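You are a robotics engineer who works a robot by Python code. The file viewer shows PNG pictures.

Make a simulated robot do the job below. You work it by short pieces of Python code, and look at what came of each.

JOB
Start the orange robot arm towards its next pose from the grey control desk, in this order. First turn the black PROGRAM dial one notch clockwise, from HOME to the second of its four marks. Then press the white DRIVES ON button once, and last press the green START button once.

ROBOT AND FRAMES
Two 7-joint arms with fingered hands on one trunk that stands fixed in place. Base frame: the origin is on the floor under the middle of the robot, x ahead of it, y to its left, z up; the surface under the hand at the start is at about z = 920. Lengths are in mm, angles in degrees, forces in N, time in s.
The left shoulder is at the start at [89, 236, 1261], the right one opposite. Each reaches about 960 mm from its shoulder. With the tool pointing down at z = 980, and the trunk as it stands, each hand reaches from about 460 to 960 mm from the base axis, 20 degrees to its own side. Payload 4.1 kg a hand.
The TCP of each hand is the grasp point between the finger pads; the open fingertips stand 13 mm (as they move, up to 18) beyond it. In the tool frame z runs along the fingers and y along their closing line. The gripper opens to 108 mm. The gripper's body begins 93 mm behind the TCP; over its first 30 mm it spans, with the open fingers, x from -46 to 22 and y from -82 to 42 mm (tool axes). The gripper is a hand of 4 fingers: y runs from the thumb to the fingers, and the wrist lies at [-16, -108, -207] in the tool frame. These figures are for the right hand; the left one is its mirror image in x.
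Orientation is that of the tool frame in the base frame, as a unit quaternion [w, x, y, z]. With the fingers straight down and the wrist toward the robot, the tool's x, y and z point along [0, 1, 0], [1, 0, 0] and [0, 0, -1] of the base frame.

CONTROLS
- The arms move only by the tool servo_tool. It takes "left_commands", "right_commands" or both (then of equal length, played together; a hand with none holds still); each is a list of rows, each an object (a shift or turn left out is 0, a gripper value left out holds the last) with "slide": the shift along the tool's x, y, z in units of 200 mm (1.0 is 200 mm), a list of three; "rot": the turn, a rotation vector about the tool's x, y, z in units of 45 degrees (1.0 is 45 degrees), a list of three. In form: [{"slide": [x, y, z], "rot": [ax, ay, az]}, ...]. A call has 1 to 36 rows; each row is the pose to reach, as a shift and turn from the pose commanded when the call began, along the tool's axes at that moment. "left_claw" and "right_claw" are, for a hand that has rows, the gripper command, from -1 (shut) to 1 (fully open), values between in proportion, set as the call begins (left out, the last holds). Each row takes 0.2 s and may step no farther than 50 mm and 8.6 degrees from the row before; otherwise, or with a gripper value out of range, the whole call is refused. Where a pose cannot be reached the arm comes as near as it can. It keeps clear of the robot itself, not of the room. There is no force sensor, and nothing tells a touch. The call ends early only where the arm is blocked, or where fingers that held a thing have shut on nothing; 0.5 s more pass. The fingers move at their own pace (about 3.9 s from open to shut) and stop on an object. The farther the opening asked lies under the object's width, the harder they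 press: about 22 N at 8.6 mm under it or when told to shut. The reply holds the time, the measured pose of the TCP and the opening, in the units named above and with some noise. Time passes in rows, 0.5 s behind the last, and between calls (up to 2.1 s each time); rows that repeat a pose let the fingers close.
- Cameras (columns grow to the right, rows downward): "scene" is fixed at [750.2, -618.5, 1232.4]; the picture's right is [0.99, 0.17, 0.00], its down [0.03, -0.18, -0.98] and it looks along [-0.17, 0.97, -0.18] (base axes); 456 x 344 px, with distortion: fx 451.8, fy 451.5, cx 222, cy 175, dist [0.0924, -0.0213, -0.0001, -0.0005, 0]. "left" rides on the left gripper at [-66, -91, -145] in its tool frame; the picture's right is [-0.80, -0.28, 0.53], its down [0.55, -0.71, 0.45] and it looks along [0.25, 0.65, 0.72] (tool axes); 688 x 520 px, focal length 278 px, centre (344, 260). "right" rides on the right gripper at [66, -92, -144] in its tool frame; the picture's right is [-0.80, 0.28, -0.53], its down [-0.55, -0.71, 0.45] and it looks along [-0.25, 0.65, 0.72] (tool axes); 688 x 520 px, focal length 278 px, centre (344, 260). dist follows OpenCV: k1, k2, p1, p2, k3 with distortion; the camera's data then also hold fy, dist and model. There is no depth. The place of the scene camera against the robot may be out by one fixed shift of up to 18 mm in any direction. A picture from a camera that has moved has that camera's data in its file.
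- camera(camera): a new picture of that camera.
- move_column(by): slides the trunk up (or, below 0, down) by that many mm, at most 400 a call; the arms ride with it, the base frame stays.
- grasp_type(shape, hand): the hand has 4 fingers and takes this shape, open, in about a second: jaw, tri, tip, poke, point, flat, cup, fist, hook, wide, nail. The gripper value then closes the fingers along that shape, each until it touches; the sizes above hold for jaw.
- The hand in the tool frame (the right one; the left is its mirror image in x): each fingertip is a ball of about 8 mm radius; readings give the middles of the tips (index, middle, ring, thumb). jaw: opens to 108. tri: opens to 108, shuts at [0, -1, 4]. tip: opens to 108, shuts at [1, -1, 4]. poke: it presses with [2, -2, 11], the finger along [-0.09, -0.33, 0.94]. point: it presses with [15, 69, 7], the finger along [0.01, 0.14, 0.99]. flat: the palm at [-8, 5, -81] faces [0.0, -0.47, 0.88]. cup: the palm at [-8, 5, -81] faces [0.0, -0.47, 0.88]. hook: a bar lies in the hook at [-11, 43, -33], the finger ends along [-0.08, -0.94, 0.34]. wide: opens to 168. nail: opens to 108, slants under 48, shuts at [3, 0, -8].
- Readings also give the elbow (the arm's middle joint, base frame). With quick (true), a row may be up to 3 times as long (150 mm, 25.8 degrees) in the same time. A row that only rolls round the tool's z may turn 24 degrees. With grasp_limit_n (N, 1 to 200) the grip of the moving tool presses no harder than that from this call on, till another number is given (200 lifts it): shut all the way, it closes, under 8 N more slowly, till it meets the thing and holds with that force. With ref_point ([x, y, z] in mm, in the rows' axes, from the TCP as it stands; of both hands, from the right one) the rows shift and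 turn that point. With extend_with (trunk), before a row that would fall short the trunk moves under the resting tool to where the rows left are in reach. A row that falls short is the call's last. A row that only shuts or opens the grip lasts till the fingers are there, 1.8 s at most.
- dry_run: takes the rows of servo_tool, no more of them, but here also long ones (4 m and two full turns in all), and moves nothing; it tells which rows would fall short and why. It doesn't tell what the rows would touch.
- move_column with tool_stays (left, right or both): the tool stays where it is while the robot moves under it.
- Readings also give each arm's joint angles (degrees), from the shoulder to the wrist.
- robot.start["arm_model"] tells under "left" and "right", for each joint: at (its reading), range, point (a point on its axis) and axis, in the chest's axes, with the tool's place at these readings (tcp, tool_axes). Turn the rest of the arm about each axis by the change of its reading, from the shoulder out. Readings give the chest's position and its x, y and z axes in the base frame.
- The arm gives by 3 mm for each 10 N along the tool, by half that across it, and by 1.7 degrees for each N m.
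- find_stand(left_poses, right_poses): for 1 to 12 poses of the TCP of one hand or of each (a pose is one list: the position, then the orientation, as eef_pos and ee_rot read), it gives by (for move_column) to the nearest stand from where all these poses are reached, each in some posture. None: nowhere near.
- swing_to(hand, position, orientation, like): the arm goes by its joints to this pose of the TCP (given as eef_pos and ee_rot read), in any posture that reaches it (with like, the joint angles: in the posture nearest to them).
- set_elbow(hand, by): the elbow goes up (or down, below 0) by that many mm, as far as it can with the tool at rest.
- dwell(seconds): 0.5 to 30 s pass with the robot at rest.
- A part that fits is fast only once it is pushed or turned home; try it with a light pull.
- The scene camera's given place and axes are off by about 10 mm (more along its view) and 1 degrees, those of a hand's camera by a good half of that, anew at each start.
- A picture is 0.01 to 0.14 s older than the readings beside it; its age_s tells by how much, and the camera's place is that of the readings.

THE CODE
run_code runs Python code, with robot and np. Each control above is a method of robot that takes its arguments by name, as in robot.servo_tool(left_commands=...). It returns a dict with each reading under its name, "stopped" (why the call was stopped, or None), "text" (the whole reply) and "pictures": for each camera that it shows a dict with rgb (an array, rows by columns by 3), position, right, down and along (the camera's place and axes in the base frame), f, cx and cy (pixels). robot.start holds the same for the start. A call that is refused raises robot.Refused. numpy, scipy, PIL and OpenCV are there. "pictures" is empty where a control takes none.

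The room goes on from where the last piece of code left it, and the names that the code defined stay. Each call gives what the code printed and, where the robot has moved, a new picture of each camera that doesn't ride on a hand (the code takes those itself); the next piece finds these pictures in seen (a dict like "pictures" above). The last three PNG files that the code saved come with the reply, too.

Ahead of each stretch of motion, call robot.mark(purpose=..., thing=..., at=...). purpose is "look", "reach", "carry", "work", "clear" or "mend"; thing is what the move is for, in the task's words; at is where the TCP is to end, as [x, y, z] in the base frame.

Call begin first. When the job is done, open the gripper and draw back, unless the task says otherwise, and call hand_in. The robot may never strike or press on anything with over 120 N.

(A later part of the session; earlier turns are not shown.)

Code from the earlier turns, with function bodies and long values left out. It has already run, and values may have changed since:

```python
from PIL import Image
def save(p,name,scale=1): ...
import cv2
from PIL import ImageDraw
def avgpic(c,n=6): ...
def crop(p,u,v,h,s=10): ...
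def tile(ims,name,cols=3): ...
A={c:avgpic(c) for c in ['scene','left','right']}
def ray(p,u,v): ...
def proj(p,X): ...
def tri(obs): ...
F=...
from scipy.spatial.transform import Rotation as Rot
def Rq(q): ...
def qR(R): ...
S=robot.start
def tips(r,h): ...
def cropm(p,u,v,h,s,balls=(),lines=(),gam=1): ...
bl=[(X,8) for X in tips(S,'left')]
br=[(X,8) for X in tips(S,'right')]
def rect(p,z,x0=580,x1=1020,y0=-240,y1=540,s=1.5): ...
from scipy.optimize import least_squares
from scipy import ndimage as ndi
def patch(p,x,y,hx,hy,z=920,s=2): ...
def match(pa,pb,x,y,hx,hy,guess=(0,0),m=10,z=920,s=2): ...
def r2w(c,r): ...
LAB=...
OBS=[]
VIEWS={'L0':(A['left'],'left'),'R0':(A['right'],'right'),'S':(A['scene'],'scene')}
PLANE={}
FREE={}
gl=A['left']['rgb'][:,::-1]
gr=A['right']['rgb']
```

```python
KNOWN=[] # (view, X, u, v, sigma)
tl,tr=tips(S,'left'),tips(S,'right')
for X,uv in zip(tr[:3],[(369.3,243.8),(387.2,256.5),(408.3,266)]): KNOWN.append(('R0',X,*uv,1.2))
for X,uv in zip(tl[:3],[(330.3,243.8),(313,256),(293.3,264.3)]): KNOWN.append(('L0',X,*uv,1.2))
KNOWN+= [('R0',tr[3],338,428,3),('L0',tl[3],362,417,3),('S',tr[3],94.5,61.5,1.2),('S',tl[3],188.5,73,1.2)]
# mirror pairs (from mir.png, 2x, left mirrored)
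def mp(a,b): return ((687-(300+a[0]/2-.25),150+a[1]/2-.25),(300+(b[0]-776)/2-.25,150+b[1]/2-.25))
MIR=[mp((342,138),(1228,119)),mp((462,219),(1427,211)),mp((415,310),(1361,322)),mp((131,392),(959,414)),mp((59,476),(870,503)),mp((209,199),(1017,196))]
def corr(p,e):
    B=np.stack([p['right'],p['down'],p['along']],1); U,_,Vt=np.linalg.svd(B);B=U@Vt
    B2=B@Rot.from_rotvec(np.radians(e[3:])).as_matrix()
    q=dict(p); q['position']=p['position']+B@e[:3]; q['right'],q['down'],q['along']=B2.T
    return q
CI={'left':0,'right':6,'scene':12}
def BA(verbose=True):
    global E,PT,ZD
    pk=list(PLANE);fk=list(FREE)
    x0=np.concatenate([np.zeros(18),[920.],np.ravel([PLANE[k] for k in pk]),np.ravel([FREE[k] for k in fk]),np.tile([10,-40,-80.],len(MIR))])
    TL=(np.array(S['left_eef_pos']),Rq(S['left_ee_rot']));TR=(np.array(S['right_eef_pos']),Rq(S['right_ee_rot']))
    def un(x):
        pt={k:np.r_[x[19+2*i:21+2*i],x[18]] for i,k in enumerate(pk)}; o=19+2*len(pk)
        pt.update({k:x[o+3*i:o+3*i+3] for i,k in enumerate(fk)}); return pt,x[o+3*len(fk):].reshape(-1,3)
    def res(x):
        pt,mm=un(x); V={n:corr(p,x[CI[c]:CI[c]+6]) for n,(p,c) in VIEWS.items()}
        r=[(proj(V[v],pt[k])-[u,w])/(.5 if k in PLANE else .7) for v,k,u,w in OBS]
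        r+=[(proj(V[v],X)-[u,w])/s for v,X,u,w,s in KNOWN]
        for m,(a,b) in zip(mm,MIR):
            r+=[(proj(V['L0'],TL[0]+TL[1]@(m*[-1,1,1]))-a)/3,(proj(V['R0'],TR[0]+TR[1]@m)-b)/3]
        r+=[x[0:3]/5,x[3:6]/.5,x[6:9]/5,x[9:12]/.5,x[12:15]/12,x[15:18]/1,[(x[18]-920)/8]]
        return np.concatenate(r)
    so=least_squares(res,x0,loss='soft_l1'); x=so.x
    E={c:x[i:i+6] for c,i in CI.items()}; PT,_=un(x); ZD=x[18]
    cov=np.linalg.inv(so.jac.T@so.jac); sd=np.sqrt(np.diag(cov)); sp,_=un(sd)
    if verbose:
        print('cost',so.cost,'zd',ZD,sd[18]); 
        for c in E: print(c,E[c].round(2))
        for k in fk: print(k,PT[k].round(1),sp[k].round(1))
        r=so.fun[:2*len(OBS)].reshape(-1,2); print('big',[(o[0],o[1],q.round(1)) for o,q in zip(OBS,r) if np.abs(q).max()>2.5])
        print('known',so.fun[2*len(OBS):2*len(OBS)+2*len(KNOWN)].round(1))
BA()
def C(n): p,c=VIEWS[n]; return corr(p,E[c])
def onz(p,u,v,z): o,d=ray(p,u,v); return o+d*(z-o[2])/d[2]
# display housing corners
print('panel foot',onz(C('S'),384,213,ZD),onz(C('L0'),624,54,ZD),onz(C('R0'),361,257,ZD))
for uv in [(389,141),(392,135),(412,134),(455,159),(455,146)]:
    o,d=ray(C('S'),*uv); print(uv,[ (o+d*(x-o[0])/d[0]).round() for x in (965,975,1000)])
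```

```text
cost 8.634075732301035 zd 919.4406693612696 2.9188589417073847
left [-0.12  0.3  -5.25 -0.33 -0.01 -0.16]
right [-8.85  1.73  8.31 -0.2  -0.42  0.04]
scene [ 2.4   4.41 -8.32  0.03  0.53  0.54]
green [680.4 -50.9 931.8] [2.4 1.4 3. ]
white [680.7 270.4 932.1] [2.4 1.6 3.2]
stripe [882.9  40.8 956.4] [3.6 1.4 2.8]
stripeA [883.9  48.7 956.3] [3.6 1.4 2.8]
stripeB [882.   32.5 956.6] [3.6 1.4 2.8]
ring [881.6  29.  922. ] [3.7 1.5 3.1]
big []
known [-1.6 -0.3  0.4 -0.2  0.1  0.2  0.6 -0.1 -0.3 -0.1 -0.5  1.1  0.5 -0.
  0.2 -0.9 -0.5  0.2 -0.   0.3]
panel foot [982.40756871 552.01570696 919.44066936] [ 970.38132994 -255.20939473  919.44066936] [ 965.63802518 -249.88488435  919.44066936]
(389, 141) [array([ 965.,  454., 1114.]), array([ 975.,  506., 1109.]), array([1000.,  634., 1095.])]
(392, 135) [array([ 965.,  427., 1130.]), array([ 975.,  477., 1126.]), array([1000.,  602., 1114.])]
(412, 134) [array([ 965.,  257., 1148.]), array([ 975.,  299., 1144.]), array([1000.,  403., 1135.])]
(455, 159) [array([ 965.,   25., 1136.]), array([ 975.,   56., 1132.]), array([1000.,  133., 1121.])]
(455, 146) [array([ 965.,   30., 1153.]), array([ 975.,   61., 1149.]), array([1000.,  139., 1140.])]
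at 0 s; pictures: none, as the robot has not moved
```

```python
def circ(c,r,z): t=np.linspace(0,2*np.pi,41); return np.stack([c[0]+r*np.cos(t),c[1]+r*np.sin(t),np.full(41,z)],1)
def dialm(c,ang,zt=956,zb=931,L=20,T=5):
    a=np.radians(ang); u=np.array([np.cos(a),np.sin(a),0]); w=np.array([-u[1],u[0],0]); o=np.array([c[0],c[1],0])
    cs=[o+i*L*u+j*T*w for i,j in [(1,1),(1,-1),(-1,-1),(-1,1),(1,1)]]
    return [[q+[0,0,zt] for q in cs]]+[[q+[0,0,zt],q+[0,0,zb]] for q in cs[:4]]+[circ(c,25,zb-9),circ(c,19,zb)]
D=PT['ring']; Lm=dialm(D,82.5)
G=PT['green'];Lg=[circ(G,14,G[2]),circ(G,18,G[2]-10)]
tile([cropm(C('S'),380,295,25,10,lines=Lm,gam=.6),cropm(C('L0'),515,165,25,10,lines=Lm,gam=.6),cropm(C('R0'),245,208,25,10,lines=Lm,gam=.6),
cropm(C('S'),237,315,25,10,lines=Lg),cropm(C('L0'),663,202,25,10,lines=Lg),cropm(C('R0'),226,310,25,10,lines=Lg)],'dial.png')
def Rz(a): return Rot.from_euler('z',a,degrees=True).as_matrix()
R0=np.array([[0,1,0],[1,0,0],[0,0,-1.]]).T
def ori(yaw,pitch=0,lean=0):
    # pitch>0: fingers point forward (toward +tool y); lean>0: fingers point to +y base (wrist to -y) at yaw 0
    return Rz(yaw)@Rot.from_euler('x',lean,degrees=True).as_matrix()@Rot.from_euler('y',-pitch,degrees=True).as_matrix()@R0
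for h in ['left','right']:
  for pitch in [0,10,20,30]:
    for lean in [0,10,20]:
        ps=[[D[0],D[1],948]+qR(ori(y,pitch,lean)) for y in (-7,-35,-65)]
        sh=np.array([89,236 if h=='left' else -236,1261]); w=np.array([16 if h=='left' else -16,-108,-207])
        ds=[np.linalg.norm(np.array(p[:3])+Rq(p[3:])@w-sh).round() for p in ps]
        r=robot.find_stand(**{h+'_poses':[[float(v) for v in p] for p in ps]})
        print(h,pitch,lean,ds,r['text'][:100])
```

```text
left 0 0 [np.float64(718.0), np.float64(733.0), np.float64(776.0)] by: None
left 0 10 [np.float64(724.0), np.float64(719.0), np.float64(746.0)] by: None
left 0 20 [np.float64(732.0), np.float64(708.0), np.float64(718.0)] by: None
left 10 0 [np.float64(688.0), np.float64(706.0), np.float64(761.0)] by: None
left 10 10 [np.float64(693.0), np.float64(693.0), np.float64(734.0)] by: None
left 10 20 [np.float64(701.0), np.float64(682.0), np.float64(708.0)] by: None
left 20 0 [np.float64(665.0), np.float64(685.0), np.float64(752.0)] by: None
left 20 10 [np.float64(669.0), np.float64(674.0), np.float64(728.0)] by: None
left 20 20 [np.float64(676.0), np.float64(664.0), np.float64(706.0)] by: -100.0
left 30 0 [np.float64(650.0), np.float64(672.0), np.float64(748.0)] by: None
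left 30 10 [np.float64(653.0), np.float64(662.0), np.float64(729.0)] by: None
left 30 20 [np.float64(658.0), np.float64(654.0), np.float64(711.0)] by: -200.0
right 0 0 [np.float64(740.0), np.float64(770.0), np.float64(821.0)] by: None
right 0 10 [np.float64(725.0), np.float64(741.0), np.float64(787.0)] by: None
right 0 20 [np.float64(713.0), np.float64(714.0), np.float64(755.0)] by: None
right 10 0 [np.float64(714.0), np.float64(757.0), np.float64(826.0)] by: None
right 10 10 [np.float64(700.0), np.float64(730.0), np.float64(795.0)] by: None
right 10 20 [np.float64(689.0), np.float64(706.0), np.float64(767.0)] by: None
right 20 0 [np.float64(694.0), np.float64(748.0), np.float64(833.0)] by: None
right 20 10 [np.float64(682.0), np.float64(726.0), np.float64(807.0)] by: None
right 20 20 [np.float64(673.0), np.float64(706.0), np.float64(784.0)] by: None
right 30 0 [np.float64(681.0), np.float64(745.0), np.float64(842.0)] by: None
right 30 10 [np.float64(672.0), np.float64(728.0), np.float64(822.0)] by: None
right 30 20 [np.float64(665.0), np.float64(712.0), np.float64(805.0)] by: None
at 0 s; pictures: scene, dial.png
```

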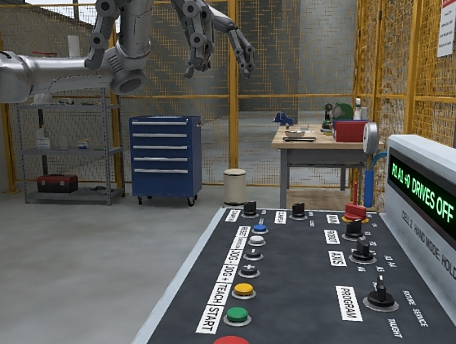

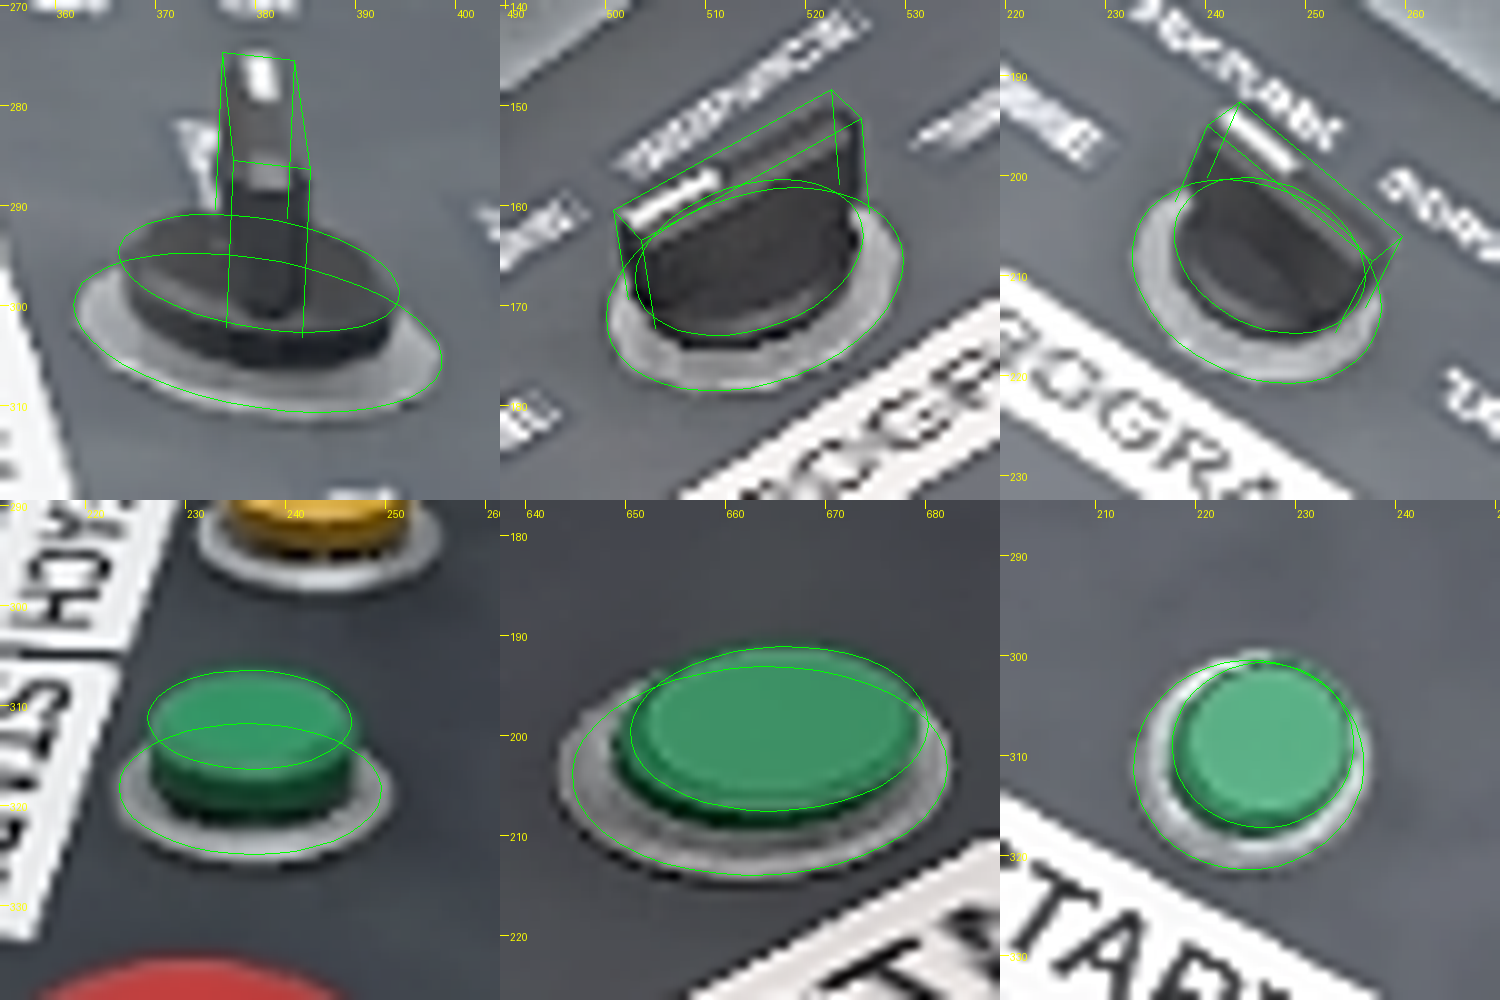

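```python
AM=S['arm_model']; CH=np.array(S['chest position']); CA=np.array(S['chest axes']).T
def fk(h,q,ch=CH):
    m=AM[h]; R=np.eye(3); t=np.zeros(3); pts=[]
    for a,p,q0,qq in zip(m['axis'],m['point'],m['at'],q):
        p=np.array(p); pts.append(R@p+t); Ri=Rot.from_rotvec(np.array(a)/np.linalg.norm(a)*np.radians(qq-q0)).as_matrix()
        t=t+R@(p-Ri@p); R=R@Ri
    return ch+CA@(R@np.array(m['tcp'])+t), CA@R@np.array(m['tool_axes']).T, ch+np.array(pts)@CA.T
print(fk('left',AM['left']['at'])[:2])
def ik(h,p,R,q0,ch=CH):
    rg=np.array(AM[h]['range']); lo=rg[:,0]+3; hi=rg[:,1]-3
    def f(q):
        a,B,_=fk(h,q,ch); return np.r_[a-p,3*np.degrees(Rot.from_matrix(B@R.T).as_rotvec()),.02*(q-q0)]
    so=least_squares(f,np.clip(q0,lo+.1,hi-.1),bounds=(lo,hi)); return so.x,np.linalg.norm(so.fun[:6])
def rows_for(p0,Ra,poses):
    return [{'slide':[float(v) for v in Ra.T@(np.array(p)-p0)/200],'rot':[float(v) for v in np.degrees(Rot.from_matrix(Ra.T@R).as_rotvec())/45]} for p,R in poses]
for h,pitch,lean in [('left',10,25),('left',10,30),('left',15,25),('left',15,30),('left',15,35),('left',20,30),('right',0,35),('right',0,40),('right',5,40),('right',0,45)]:
    p0=np.array(S[h+'_eef_pos']);Ra=Rq(S[h+'_ee_rot']); T=np.array([D[0],D[1],948])
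    poses=[(T+[-30,-10,80],ori(-7,pitch,lean))]+[(T,ori(y,pitch,lean)) for y in (-7,-25,-45,-65)]
    q=np.array(AM[h]['at']); print(h,pitch,lean)
    for p,R in poses:
        q,e=ik(h,p,R,q); print('   ',q.round(),round(e,1),fk(h,q)[2][[3,5]].round().tolist())
    print('  ',robot.dry_run(**{h+'_commands':rows_for(p0,Ra,poses)})['text'][:600])
    print('  ',robot.find_stand(**{h+'_poses':[[float(v) for v in p]+qR(R) for p,R in poses]})['text'])
```

```text
(array([ 584.96422,  325.40382, 1271.61952]), array([[ 2.02800000e-04,  1.00003080e+00,  3.70014000e-03],
       [ 1.00000056e+00, -1.93840000e-04, -1.01540000e-04],
       [-1.00000000e-04,  3.70000000e-03, -1.00003136e+00]]))
left 10 25
    [ 79.  17. -75.  61.  30. -72.  53.] 0.0 [[469.0, 222.0, 1197.0], [702.0, -27.0, 1203.0]]
    [ 76.   9. -80.  42.  29. -59.  52.] 0.0 [[457.0, 180.0, 1161.0], [732.0, -17.0, 1123.0]]
    [ 74.  19. -80.  55.  31. -47.  42.] 0.0 [[461.0, 243.0, 1164.0], [726.0, 32.0, 1123.0]]
    [ 75.  25. -84.  60.  44. -31.  22.] 0.0 [[463.0, 282.0, 1182.0], [736.0, 85.0, 1123.0]]
    [ 74.  25. -72.  55.  80. -30. -33.] 0.0 [[461.0, 285.0, 1177.0], [764.0, 131.0, 1122.0]]
   every row is in reach
left fingertips at the last pose, as now bent (base frame): [[895.0, -31.0, 949.0], [910.0, -25.0, 958.0], [923.0, -18.0, 969.0], [864.0, 88.0, 939.0]]
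   by: None
left 10 30
    [ 80.  15. -78.  59.  29. -74.  52.] 0.0 [[469.0, 208.0, 1200.0], [701.0, -41.0, 1196.0]]
    [ 77.   7. -83.  38.  29. -60.  51.] 0.0 [[454.0, 162.0, 1162.0], [731.0, -31.0, 1116.0]]
    [ 75.  18. -84.  55.  28. -49.  44.] 0.0 [[462.0, 236.0, 1166.0], [719.0, 18.0, 1116.0]]
    [ 76.  25. -87.  61.  36. -31.  29.] 0.0 [[463.0, 282.0, 1182.0], [725.0, 74.0, 1116.0]]
    [ 79.  28. -91.  60.  74. -17. -15.] 0.1 [[466.0, 294.0, 1210.0], [750.0, 125.0, 1116.0]]
   every row is in reach
left fingertips at the last pose, as now bent (base frame): [[894.0, -31.0, 949.0], [910.0, -25.0, 958.0], [922.0, -19.0, 971.0], [865.0, 88.0, 940.0]]
   by: None
left 15 25
    [ 77.  19. -75.  66.  24. -71.  56.] 0.0 [[466.0, 239.0, 1185.0], [688.0, -19.0, 1191.0]]
    [ 74.  13. -79.  48.  21. -58.  57.] 0.0 [[456.0, 205.0, 1149.0], [718.0, -9.0, 1111.0]]
    [ 72.  21. -81.  59.  23. -44.  47.] 0.0 [[458.0, 263.0, 1155.0], [714.0, 43.0, 1111.0]]
    [ 75.  27. -88.  61.  37. -23.  32.] 0.0 [[460.0, 298.0, 1183.0], [729.0, 100.0, 1111.0]]
    [ 71.  26. -67.  56.  84. -28. -41.] 0.1 [[456.0, 296.0, 1164.0], [762.0, 148.0, 1111.0]]
   every row is in reach
left fingertips at the last pose, as now bent (base frame): [[892.0, -31.0, 954.0], [908.0, -25.0, 963.0], [921.0, -18.0, 974.0], [867.0, 87.0, 934.0]]
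   by: -100.0
left 15 30
    [ 78.  18. -78.  64.  23. -73.  54.] 0.0 [[467.0, 228.0, 1189.0], [686.0, -33.0, 1185.0]]
    [ 75.  11. -83.  46.  21. -59.  56.] 0.0 [[455.0, 190.0, 1152.0], [716.0, -23.0, 1105.0]]
    [ 73.  20. -84.  58.  21. -46.  48.] 0.0 [[459.0, 256.0, 1157.0], [708.0, 31.0, 1105.0]]
    [ 74.  27. -89.  62.  28. -25.  37.] 0.0 [[459.0, 298.0, 1178.0], [719.0, 90.0, 1105.0]]
    [ 77.  29. -87.  61.  80. -14. -25.] 0.1 [[462.0, 306.0, 1199.0], [750.0, 142.0, 1105.0]]
   every row is in reach
left fingertips at the last pose, as now bent (base frame): [[892.0, -32.0, 953.0], [907.0, -26.0, 963.0], [919.0, -19.0, 975.0], [868.0, 88.0, 936.0]]
   by: -100.0
left 15 35
    [ 79.  16. -81.  62.  23. -74.  53.] 0.0 [[468.0, 216.0, 1193.0], [684.0, -46.0, 1178.0]]
    [ 76.   8. -86.  43.  22. -60.  55.] 0.0 [[454.0, 175.0, 1153.0], [714.0, -36.0, 1098.0]]
    [ 74.  19. -87.  57.  18. -48.  49.] 0.0 [[460.0, 249.0, 1159.0], [702.0, 19.0, 1098.0]]
    [ 74.  27. -90.  62.  20. -27.  40.] 0.0 [[458.0, 297.0, 1173.0], [710.0, 81.0, 1098.0]]
    [  79.   30. -103.   56.   24.    1.   37.] 0.0 [[463.0, 307.0, 1204.0], [738.0, 136.0, 1098.0]]
   every row is in reach
left fingertips at the last pose, as now bent (base frame): [[891.0, -32.0, 952.0], [906.0, -26.0, 963.0], [917.0, -20.0, 976.0], [869.0, 88.0, 937.0]]
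   by: -100.0
left 20 30
    [ 76.  19. -77.  67.  17. -71.  57.] 0.0 [[465.0, 245.0, 1178.0], [673.0, -24.0, 1172.0]]
    [ 72.  13. -82.  50.  14. -58.  60.] 0.0 [[454.0, 211.0, 1141.0], [703.0, -14.0, 1092.0]]
    [ 71.  22. -83.  60.  13. -43.  54.] 0.0 [[455.0, 273.0, 1148.0], [698.0, 43.0, 1092.0]]
    [ 72.  29. -89.  61.  17. -19.  45.] 0.0 [[454.0, 311.0, 1168.0], [714.0, 105.0, 1092.0]]
    [  77.   29. -102.   50.   19.   12.   45.] 0.0 [[461.0, 306.0, 1193.0], [750.0, 158.0, 1092.0]]
   every row is in reach
left fingertips at the last pose, as now bent (base frame): [[889.0, -32.0, 958.0], [904.0, -26.0, 967.0], [916.0, -19.0, 980.0], [871.0, 87.0, 931.0]]
   by: -100.0
right 0 35
    [ 69.  26. -59.  69.  49. -48.  79.] 0.0 [[454.0, -302.0, 1159.0], [728.0, -99.0, 1188.0]]
    [ 69.  17. -62.  49.  53. -36.  70.] 0.0 [[453.0, -242.0, 1137.0], [758.0, -89.0, 1108.0]]
    [ 66.  14. -59.  53.  27. -48.  99.] 0.0 [[443.0, -232.0, 1111.0], [728.0, -45.0, 1108.0]]
    [ 67.   8. -60.  48.  15. -61. 120.] 0.0 [[439.0, -190.0, 1109.0], [712.0, 12.0, 1108.0]]
    [ 73.  -3. -62.  29.  15. -69. 136.] 0.0 [[429.0, -107.0, 1135.0], [716.0, 71.0, 1108.0]]
   every row is in reach
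right fingertips at the last pose, as now bent (base frame): [[915.0, -23.0, 952.0], [902.0, -30.0, 941.0], [886.0, -38.0, 934.0], [851.0, 82.0, 944.0]]
   by: None
right 0 40
    [ 67.  26. -56.  70.  49. -45.  79.] 0.0 [[448.0, -309.0, 1144.0], [727.0, -112.0, 1176.0]]
    [ 67.  17. -59.  50.  54. -33.  69.] 0.0 [[449.0, -250.0, 1126.0], [757.0, -102.0, 1096.0]]
    [ 62.  14. -54.  55.  23. -45. 100.] 0.0 [[434.0, -238.0, 1091.0], [722.0, -57.0, 1096.0]]
    [ 63.   8. -54.  51.   8. -59. 122.] 0.0 [[429.0, -197.0, 1086.0], [702.0, 3.0, 1096.0]]
    [ 69.  -2. -56.  35.   4. -69. 139.] 0.0 [[425.0, -125.0, 1110.0], [704.0, 66.0, 1096.0]]
   every row is in reach
right fingertips at the last pose, as now bent (base frame): [[915.0, -23.0, 952.0], [902.0, -30.0, 940.0], [887.0, -37.0, 932.0], [851.0, 82.0, 944.0]]
   by: -100.0
right 5 40
    [ 64.  26. -56.  72.  38. -45.  87.] 0.0 [[442.0, -311.0, 1128.0], [710.0, -104.0, 1168.0]]
    [ 64.  18. -59.  54.  40. -32.  81.] 0.0 [[441.0, -258.0, 1108.0], [740.0, -94.0, 1088.0]]
    [ 61.  13. -55.  55.  14. -46. 107.] 0.0 [[429.0, -235.0, 1081.0], [709.0, -44.0, 1088.0]]
    [ 62.   6. -55.  49.   2. -61. 126.] 0.0 [[425.0, -185.0, 1083.0], [694.0, 20.0, 1088.0]]
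    [ 71.  -6. -58.  26.   3. -69. 142.] 0.0 [[418.0, -95.0, 1120.0], [703.0, 84.0, 1088.0]]
   every row is in reach
right fingertips at the last pose, as now bent (base frame): [[912.0, -25.0, 957.0], [899.0, -32.0, 944.0], [884.0, -38.0, 936.0], [854.0, 83.0, 939.0]]
   by: -200.0
right 0 45
    [ 64.  26. -54.  70.  49. -41.  79.] 0.0 [[442.0, -313.0, 1129.0], [725.0, -124.0, 1163.0]]
    [ 65.  17. -56.  50.  56. -30.  67.] 0.0 [[444.0, -255.0, 1116.0], [755.0, -114.0, 1083.0]]
    [ 58.  13. -48.  55.  19. -41.  99.] 0.0 [[423.0, -238.0, 1071.0], [717.0, -68.0, 1083.0]]
    [ 58.   6. -48.  52.  -1. -56. 123.] 0.0 [[416.0, -197.0, 1063.0], [694.0, -6.0, 1083.0]]
    [ 64.  -2. -50.  38.  -7. -67. 141.] 0.0 [[415.0, -131.0, 1088.0], [693.0, 60.0, 1083.0]]
   every row is in reach
right fingertips at the last pose, as now bent (base frame): [[915.0, -23.0, 953.0], [903.0, -30.0, 940.0], [889.0, -36.0, 930.0], [852.0, 82.0, 943.0]]
   by: -200.0
at 0 s; pictures: scene
```

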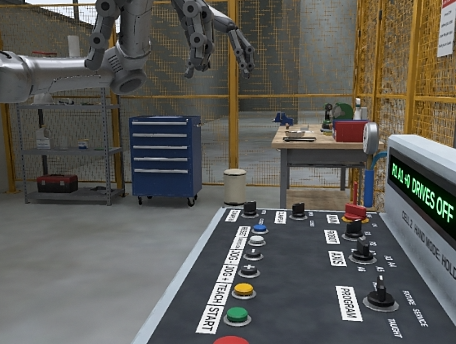

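```python
from scipy.spatial.transform import Slerp
h='left';p0=np.array(S[h+'_eef_pos']);Ra=Rq(S[h+'_ee_rot']); T=np.array([D[0],D[1],948])
for pitch,lean in [(10,12),(10,15),(10,18),(12,18),(10,20),(12,22)]:
    poses=[(T+[-15,0,65],ori(-7.5,pitch,lean))]+[(T,ori(y,pitch,lean)) for y in (-7.5,-25,-45,-68)]+[(T+[-5,5,50],ori(-65,pitch,lean))]
    q=np.array(AM[h]['at']); print(h,pitch,lean)
    for p,R in poses:
        q,e=ik(h,p,R,q); print('   ',q.round(),round(e,1),fk(h,q)[2][[3,5]].round().tolist())
    print('  ',robot.dry_run(**{h+'_commands':rows_for(p0,Ra,poses)})['text'][:400])
```

```text
left 10 12
    [ 75.  20. -68.  61.  32. -64.  53.] 0.0 [[465.0, 248.0, 1178.0], [722.0, 25.0, 1197.0]]
    [ 73.  14. -71.  49.  30. -55.  53.] 0.0 [[457.0, 219.0, 1151.0], [737.0, 25.0, 1132.0]]
    [ 72.  20. -72.  55.  40. -44.  36.] 0.0 [[459.0, 257.0, 1156.0], [743.0, 69.0, 1132.0]]
    [ 73.  22. -68.  53.  65. -36.  -1.] 0.0 [[461.0, 269.0, 1167.0], [765.0, 114.0, 1132.0]]
    [ 78.  11. -43.  21.  91. -51. -65.] 3.3 [[466.0, 191.0, 1195.0], [802.0, 152.0, 1132.0]]
    [ 74.  19. -46.  43.  83. -52. -45.] 0.0 [[466.0, 251.0, 1185.0], [796.0, 154.0, 1182.0]]
   every row is in reach
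left fingertips at the last pose, as now bent (base frame): [[890.0, -26.0, 1002.0], [908.0, -19.0, 1006.0], [922.0, -11.0, 1014.0], [857.0, 92.0, 987.0]]
left 10 15
    [ 76.  19. -70.  60.  31. -65.  53.] 0.0 [[466.0, 241.0, 1181.0], [721.0, 16.0, 1196.0]]
    [ 73.  14. -73.  48.  30. -56.  53.] 0.0 [[458.0, 211.0, 1154.0], [736.0, 16.0, 1131.0]]
    [ 72.  20. -73.  55.  38. -44.  37.] 0.0 [[459.0, 254.0, 1158.0], [739.0, 60.0, 1131.0]]
    [ 73.  23. -73.  55.  61. -34.   5.] 0.0 [[461.0, 274.0, 1171.0], [758.0, 107.0, 1131.0]]
    [ 75.  15. -49.  32.  91. -48. -59.] 0.1 [[465.0, 219.0, 1180.0], [798.0, 149.0, 1131.0]]
    [ 74.  22. -52.  49.  83. -48. -41.] 0.0 [[465.0, 268.0, 1183.0], [787.0, 150.0, 1181.0]]
   every row is in reach
left fingertips at the last pose, as now bent (base frame): [[890.0, -26.0, 1001.0], [907.0, -19.0, 1006.0], [922.0, -12.0, 1015.0], [858.0, 92.0, 987.0]]
left 10 18
    [ 77.  18. -71.  59.  31. -66.  52.] 0.0 [[466.0, 234.0, 1184.0], [720.0, 6.0, 1194.0]]
    [ 74.  12. -75.  47.  29. -57.  53.] 0.0 [[458.0, 203.0, 1156.0], [735.0, 6.0, 1129.0]]
    [ 73.  20. -75.  55.  35. -45.  39.] 0.0 [[460.0, 251.0, 1159.0], [735.0, 51.0, 1129.0]]
    [ 74.  24. -77.  57.  56. -32.  10.] 0.0 [[462.0, 278.0, 1175.0], [751.0, 100.0, 1129.0]]
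    [ 73.  18. -54.  41.  89. -44. -53.] 0.1 [[463.0, 245.0, 1170.0], [790.0, 146.0, 1129.0]]
    [ 73.  24. -56.  53.  81. -44. -38.] 0.0 [[463.0, 282.0, 1183.0], [779.0, 146.0, 1179.0]]
   every row is in reach
left fingertips at the last pose, as now bent (base frame): [[890.0, -26.0, 1001.0], [907.0, -19.0, 1007.0], [921.0, -12.0, 1016.0], [858.0, 92.0, 988.0]]
left 12 18
    [ 76.  19. -71.  61.  28. -65.  54.] 0.0 [[465.0, 241.0, 1179.0], [714.0, 9.0, 1189.0]]
    [ 73.  14. -74.  49.  26. -56.  55.] 0.0 [[457.0, 212.0, 1151.0], [729.0, 9.0, 1124.0]]
    [ 72.  21. -76.  57.  33. -44.  41.] 0.0 [[458.0, 260.0, 1155.0], [730.0, 56.0, 1124.0]]
    [ 74.  25. -79.  58.  55. -29.  13.] 0.0 [[461.0, 286.0, 1177.0], [748.0, 106.0, 1124.0]]
    [ 72.  19. -53.  41.  90. -43. -56.] 0.1 [[462.0, 250.0, 1167.0], [789.0, 152.0, 1124.0]]
    [ 73.  25. -55.  54.  83. -43. -39.] 0.0 [[461.0, 288.0, 1179.0], [777.0, 152.0, 1174.0]]
   every row is in reach
left fingertips at the last pose, as now bent (base frame): [[889.0, -26.0, 1003.0], [906.0, -20.0, 1009.0], [920.0, -12.0, 1018.0], [859.0, 92.0, 986.0]]
left 10 20
    [ 77.  18. -73.  58.  31. -67.  52.] 0.0 [[467.0, 229.0, 1186.0], [719.0, 0.0, 1192.0]]
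    [ 75.  12. -76.  46.  29. -57.  53.] 0.0 [[458.0, 197.0, 1157.0], [734.0, 0.0, 1127.0]]
    [ 73.  19. -77.  55.  34. -46.  40.] 0.0 [[460.0, 249.0, 1160.0], [732.0, 46.0, 1127.0]]
    [ 74.  25. -79.  58.  53. -32.  14.] 0.0 [[462.0, 280.0, 1178.0], [747.0, 96.0, 1127.0]]
    [ 72.  20. -57.  45.  87. -41. -50.] 0.1 [[462.0, 257.0, 1168.0], [784.0, 143.0, 1127.0]]
    [ 73.  26. -59.  56.  80. -42. -35.] 0.0 [[462.0, 290.0, 1184.0], [773.0, 143.0, 1177.0]]
   every row is in reach
left fingertips at the last pose, as now bent (base frame): [[890.0, -26.0, 1000.0], [906.0, -20.0, 1007.0], [920.0, -12.0, 1017.0], [859.0, 92.0, 988.0]]
left 12 22
    [ 77.  18. -74.  60.  28. -67.  53.] 0.0 [[466.0, 232.0, 1183.0], [712.0, -3.0, 1186.0]]
    [ 74.  12. -77.  47.  26. -58.  54.] 0.0 [[457.0, 201.0, 1154.0], [727.0, -3.0, 1121.0]]
    [ 73.  20. -78.  57.  30. -45.  43.] 0.0 [[459.0, 255.0, 1157.0], [725.0, 45.0, 1121.0]]
    [ 75.  26. -83.  60.  47. -28.  21.] 0.0 [[462.0, 288.0, 1181.0], [739.0, 97.0, 1121.0]]
    [ 71.  22. -59.  49.  87. -37. -50.] 0.1 [[459.0, 271.0, 1163.0], [777.0, 147.0, 1121.0]]
    [ 72.  27. -60.  59.  79. -39. -35.] 0.0 [[459.0, 301.0, 1180.0], [766.0, 147.0, 1171.0]]
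   every row is in reach
left fingertips at the last pose, as now bent (base frame): [[889.0, -26.0, 1002.0], [905.0, -20.0, 1009.0], [919.0, -13.0, 1020.0], [860.0, 92.0, 986.0]]
at 0 s; pictures: scene
```

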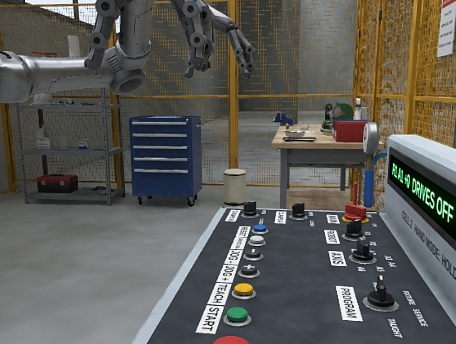

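```python
CMD={'left':(np.array(S['left_eef_pos']),Rq(S['left_ee_rot'])),'right':(np.array(S['right_eef_pos']),Rq(S['right_ee_rot']))}
def ease(n): t=np.arange(1,n+1)/n; return t*t*(3-2*t)
def line(a,b,n,via=None):
    sl=Slerp([0,1],Rot.from_matrix([a[1],b[1]])); out=[]
    for s in ease(n):
        if via is None: p=a[0]+(np.array(b[0])-a[0])*s
        else: p=(1-s)**3*a[0]+3*s*(1-s)**2*np.array(via[0])+3*s*s*(1-s)*np.array(via[1])+s**3*np.array(b[0])
        out.append((p,sl(min(s,1)).as_matrix()))
    return out
def show(r,h='left'):
    print('t',r['t'],'stopped',r['stopped']); p=np.array(r[h+'_eef_pos']);R=Rq(r[h+'_ee_rot'])
    print(' pos',p,'err',(p-CMD[h][0]).round(1),'rot err',np.degrees(Rot.from_matrix(R@CMD[h][1].T).as_rotvec()).round(1),'w',r[h+'_width'])
    print(' q',r[h+'_joint angles'],'elbow',r[h+'_elbow'],'chest',r['chest position']); print(' tips',tips(r,h).round(1).tolist(),r[h+'_fingertips'])
def go(poses,h='left',claw=None,**kw):
    global last
    a={h+'_commands':rows_for(*CMD[h],poses)}
    if claw is not None: a[h+'_claw']=claw
    last=robot.servo_tool(**a,**kw); CMD[h]=(np.array(poses[-1][0],float),poses[-1][1]); show(last,h); return last
PI,LE=10,19
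pre=(T+[-8,-3,50],ori(-7.5,PI,LE))
path=line(CMD['left'],pre,16)
d=robot.dry_run(left_commands=rows_for(*CMD['left'],path)); print(d['text'])
if 'every row is in reach' in d['text']:
    robot.mark(purpose='reach',thing='black PROGRAM dial',at=[float(v) for v in pre[0]])
    r1=go(path,claw=-0.15); print(r1['text'])
    L1=avgpic('left',4); S1=avgpic('scene',4); R1=avgpic('right',4)
    save(L1,'left.png',2); save(S1,'scene.png',3); save(R1,'right.png',2)
```

```text
every row is in reach
left fingertips at the last pose, as now bent (base frame): [[930.0, 7.0, 1001.0], [933.0, 24.0, 1007.0], [934.0, 40.0, 1017.0], [813.0, 44.0, 988.0]]
t 3.8 stopped None
 pos [871.4  24.3 995.7] err [-2.2 -1.7 -2.3] rot err [-0.   0.1 -0.1] w 45.2
 q [75.1, 15.9, -69.2, 57.0, 27.5, -66.3, 51.0] elbow [460.8, 226.5, 1168.3] chest [7.1, -1.3, 1247.2]
 tips [[900.8, 11.7, 993.5], [904.0, 29.6, 999.6], [905.3, 44.4, 1009.2], [842.3, 33.3, 989.1]] [[-8.9, 30.5, 4.6], [10.3, 31.2, 4.9], [27.4, 31.3, 0.6], [2.7, -31.0, 2.6]]
t: 3.8
left_eef_pos: [871.4, 24.3, 995.7]
left_ee_rot: [-0.044, 0.749, 0.637, 0.18]
left_width: 45.2
left_shape: jaw
left_fingertips: [[-8.9, 30.5, 4.6], [10.3, 31.2, 4.9], [27.4, 31.3, 0.6], [2.7, -31.0, 2.6]]
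left_joint angles: [75.1, 15.9, -69.2, 57.0, 27.5, -66.3, 51.0]
left_elbow: [460.8, 226.5, 1168.3]
right_eef_pos: [590.2, -119.7, 1264.6]
right_ee_rot: [-0.001, 0.707, 0.707, -0.001]
right_width: 107.7
right_shape: jaw
right_fingertips: [[9.5, 61.2, 4.6], [-10.0, 62.0, 3.7], [-27.8, 61.9, -0.7], [-7.0, -61.5, 1.3]]
right_joint angles: [88.2, 56.7, -51.0, 125.6, 74.4, -102.0, 83.0]
right_elbow: [403.2, -443.4, 1345.8]
left joints allow a turn about the tool's z of: [50.0, -40.0]
trunk travel left (down, up): [-756.0, 184.0]
chest position: [7.1, -1.3, 1247.2]
chest axes: [[1.0, 0.0, -0.005], [0.0, 1.0, 0.0009], [0.005, -0.0009, 1.0]]
at 4 s; pictures: scene, left.png, scene.png, right.png
```

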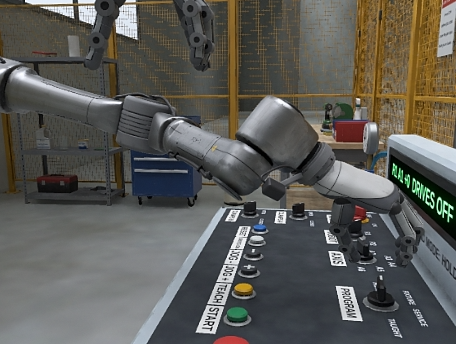

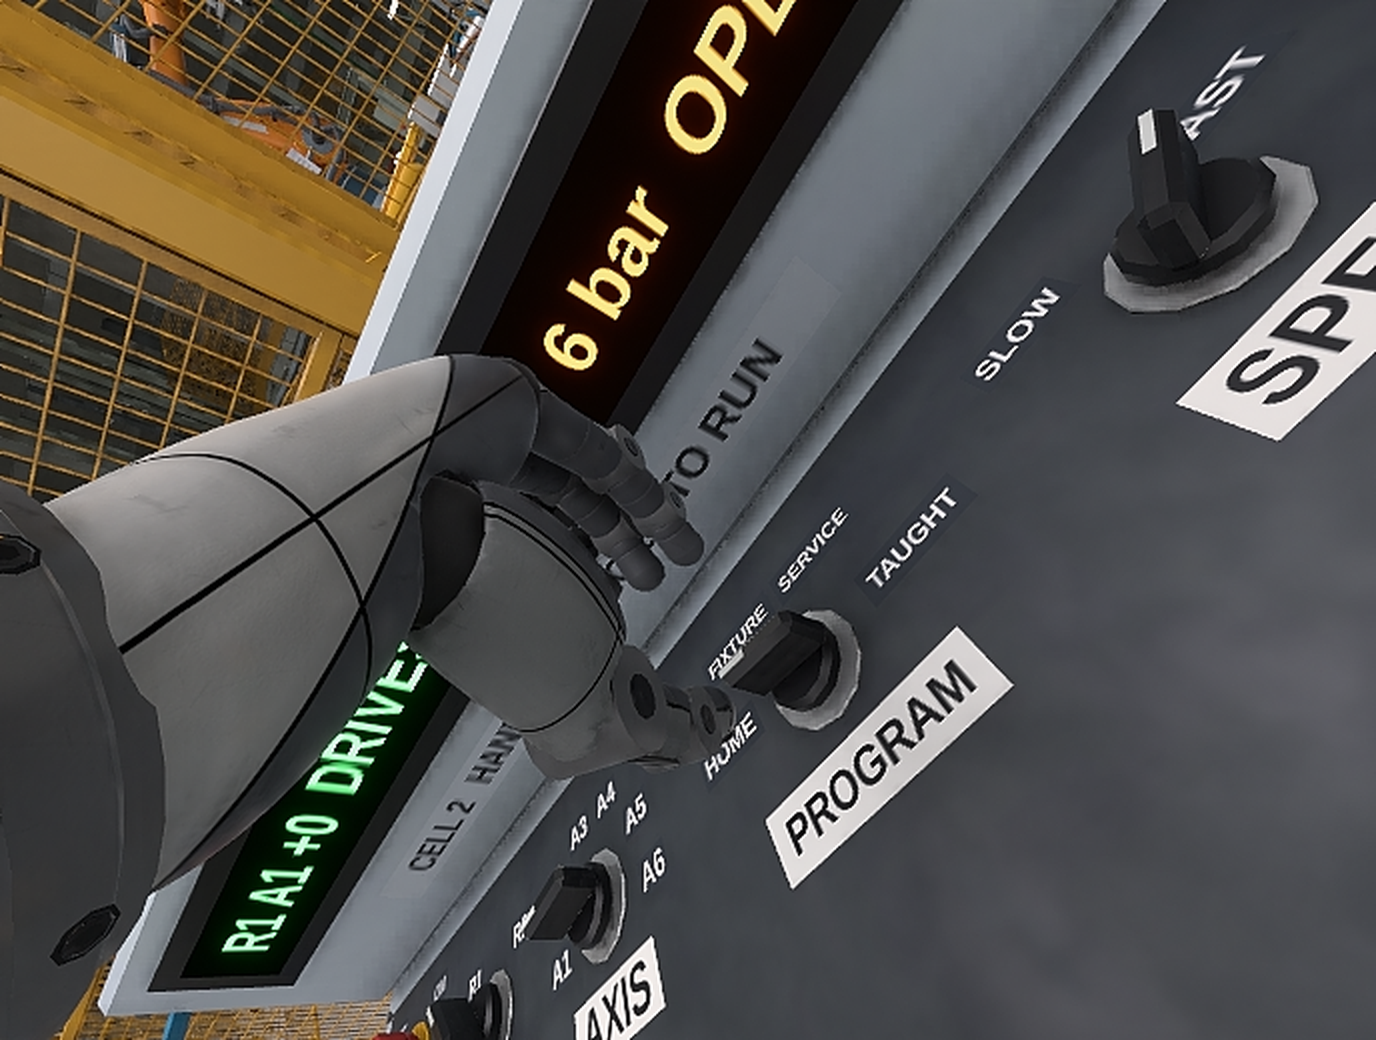

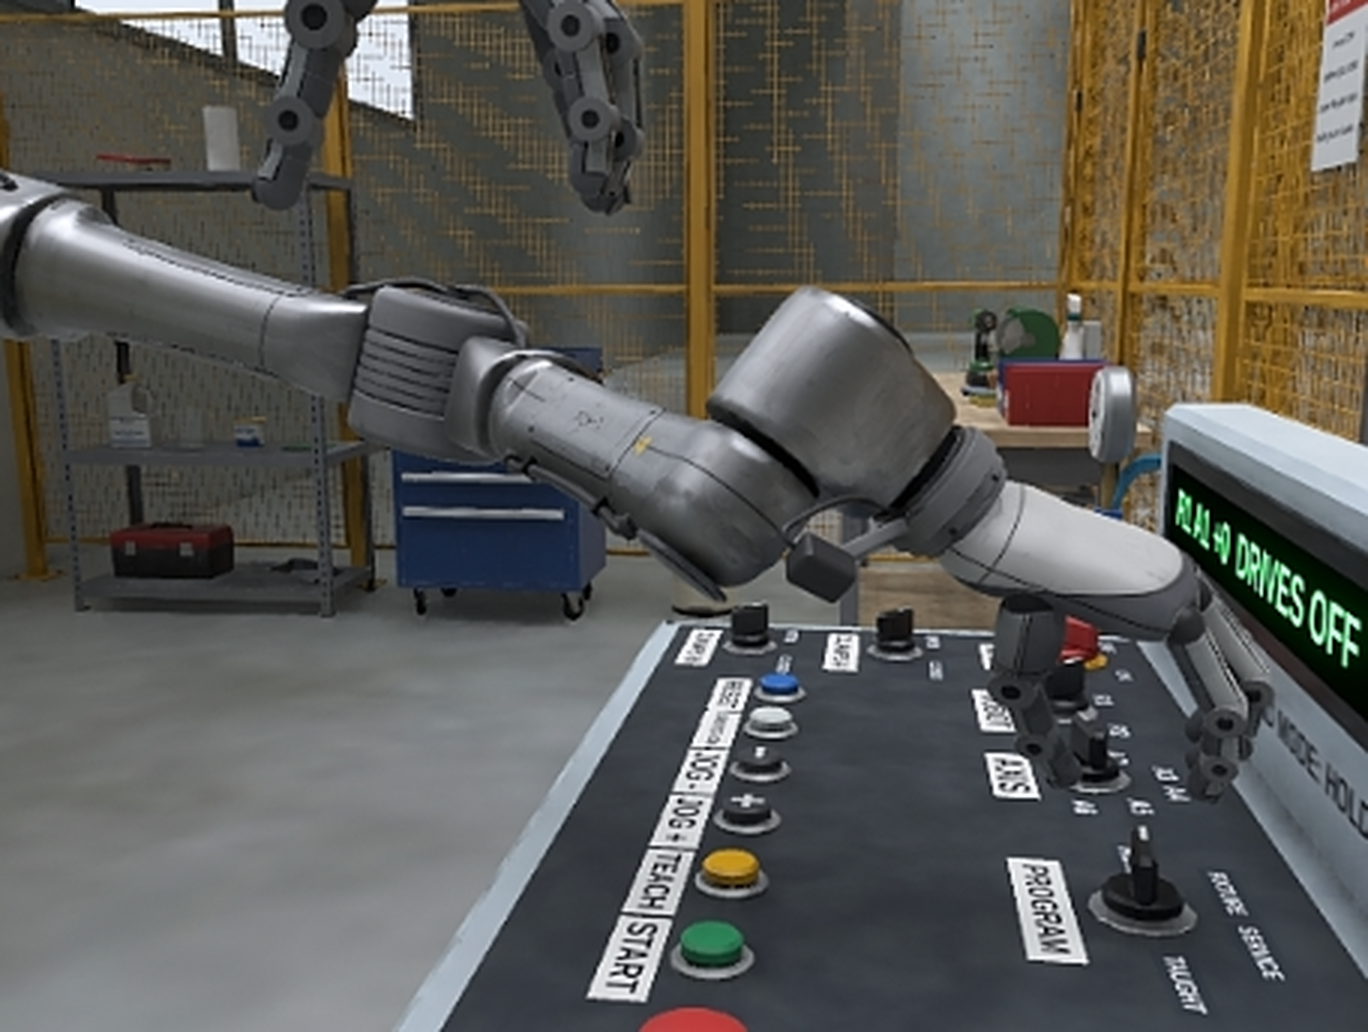

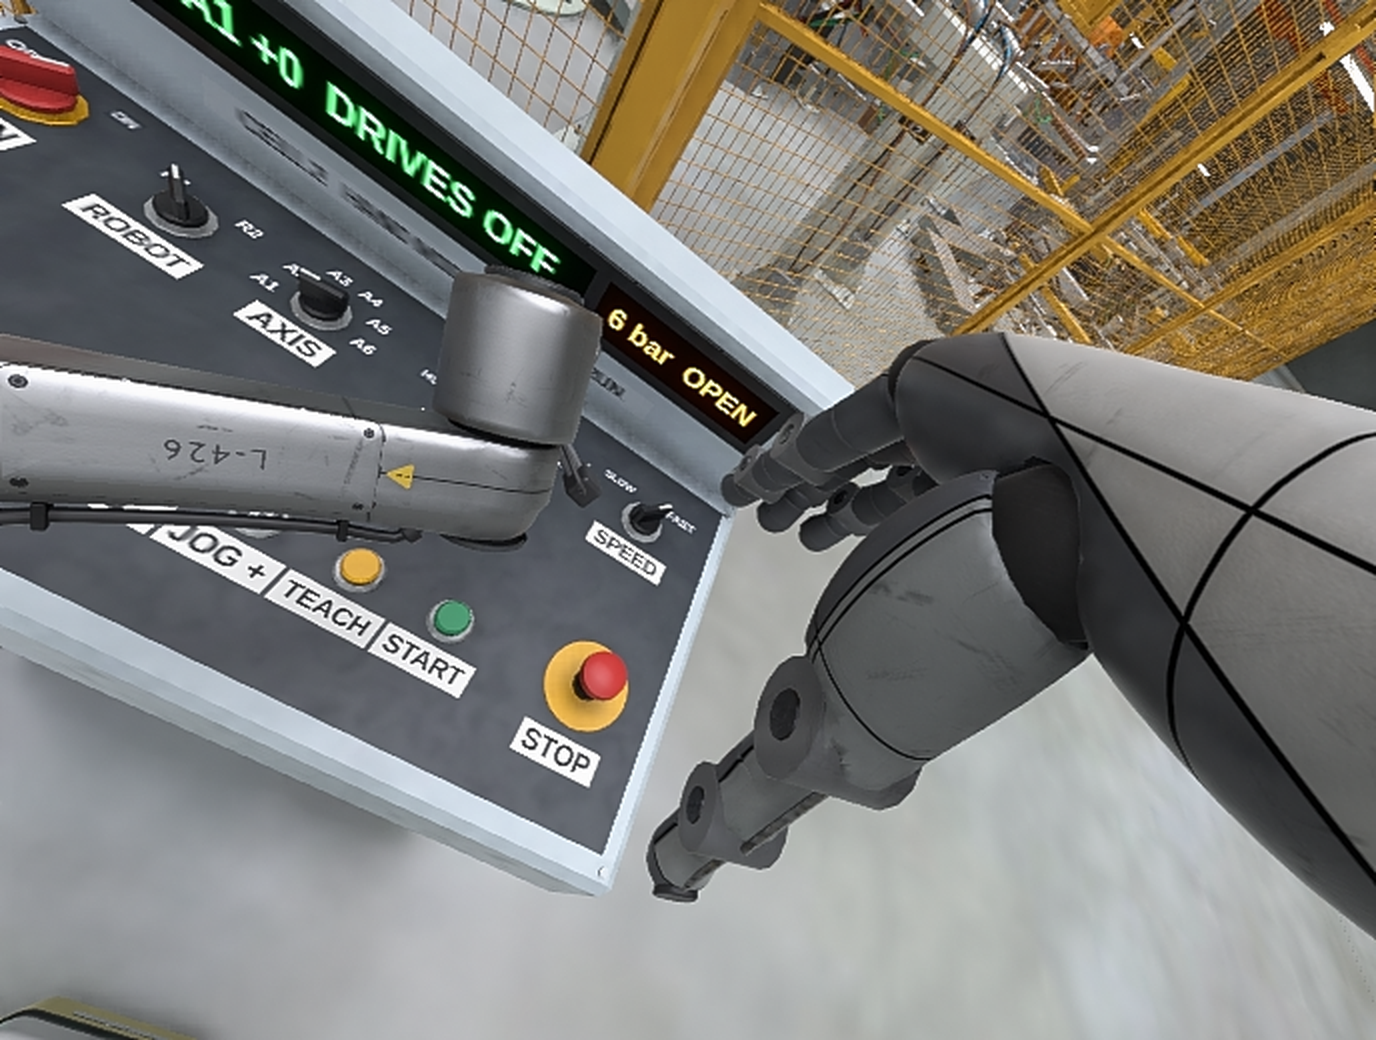

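```python
VIEWS['L1']=(L1,'left')
for k in ['PROGRAM','TAUGHT','SLOW']:
    c,r,hx,hy,w=LAB[k]; x,y=PT[k][:2]
    X,sc=match(C('L0'),C('L1'),x,y,hx,hy,(0,0),10,z=ZD); print(k,None if X is None else (X[:2]-[x,y]).round(1),sc)
    if sc>.7: OBS.append(('L1',k,*proj(C('L1'),X)))
bl=[(X,8) for X in tips(r1,'left')]
Lm=dialm(D,82.5,L=19)
S1c=corr(S1,E['scene'])
tile([cropm(C('L1'),392,335,44,8,lines=Lm,gam=.55),cropm(C('L1'),392,335,44,8,gam=.55)],'dial.png',2)
tile([cropm(C('L1'),340,320,58,6,bl,gam=.6),cropm(S1c,378,270,44,8,bl,Lm,gam=.6)],'tips.png',2)
```

```text
PROGRAM [0.8 3.8] 0.9601678
TAUGHT [1.3 3.1] 0.8758621
SLOW [1.5 3. ] 0.93919533
at 4 s; pictures: dial.png, tips.png
```

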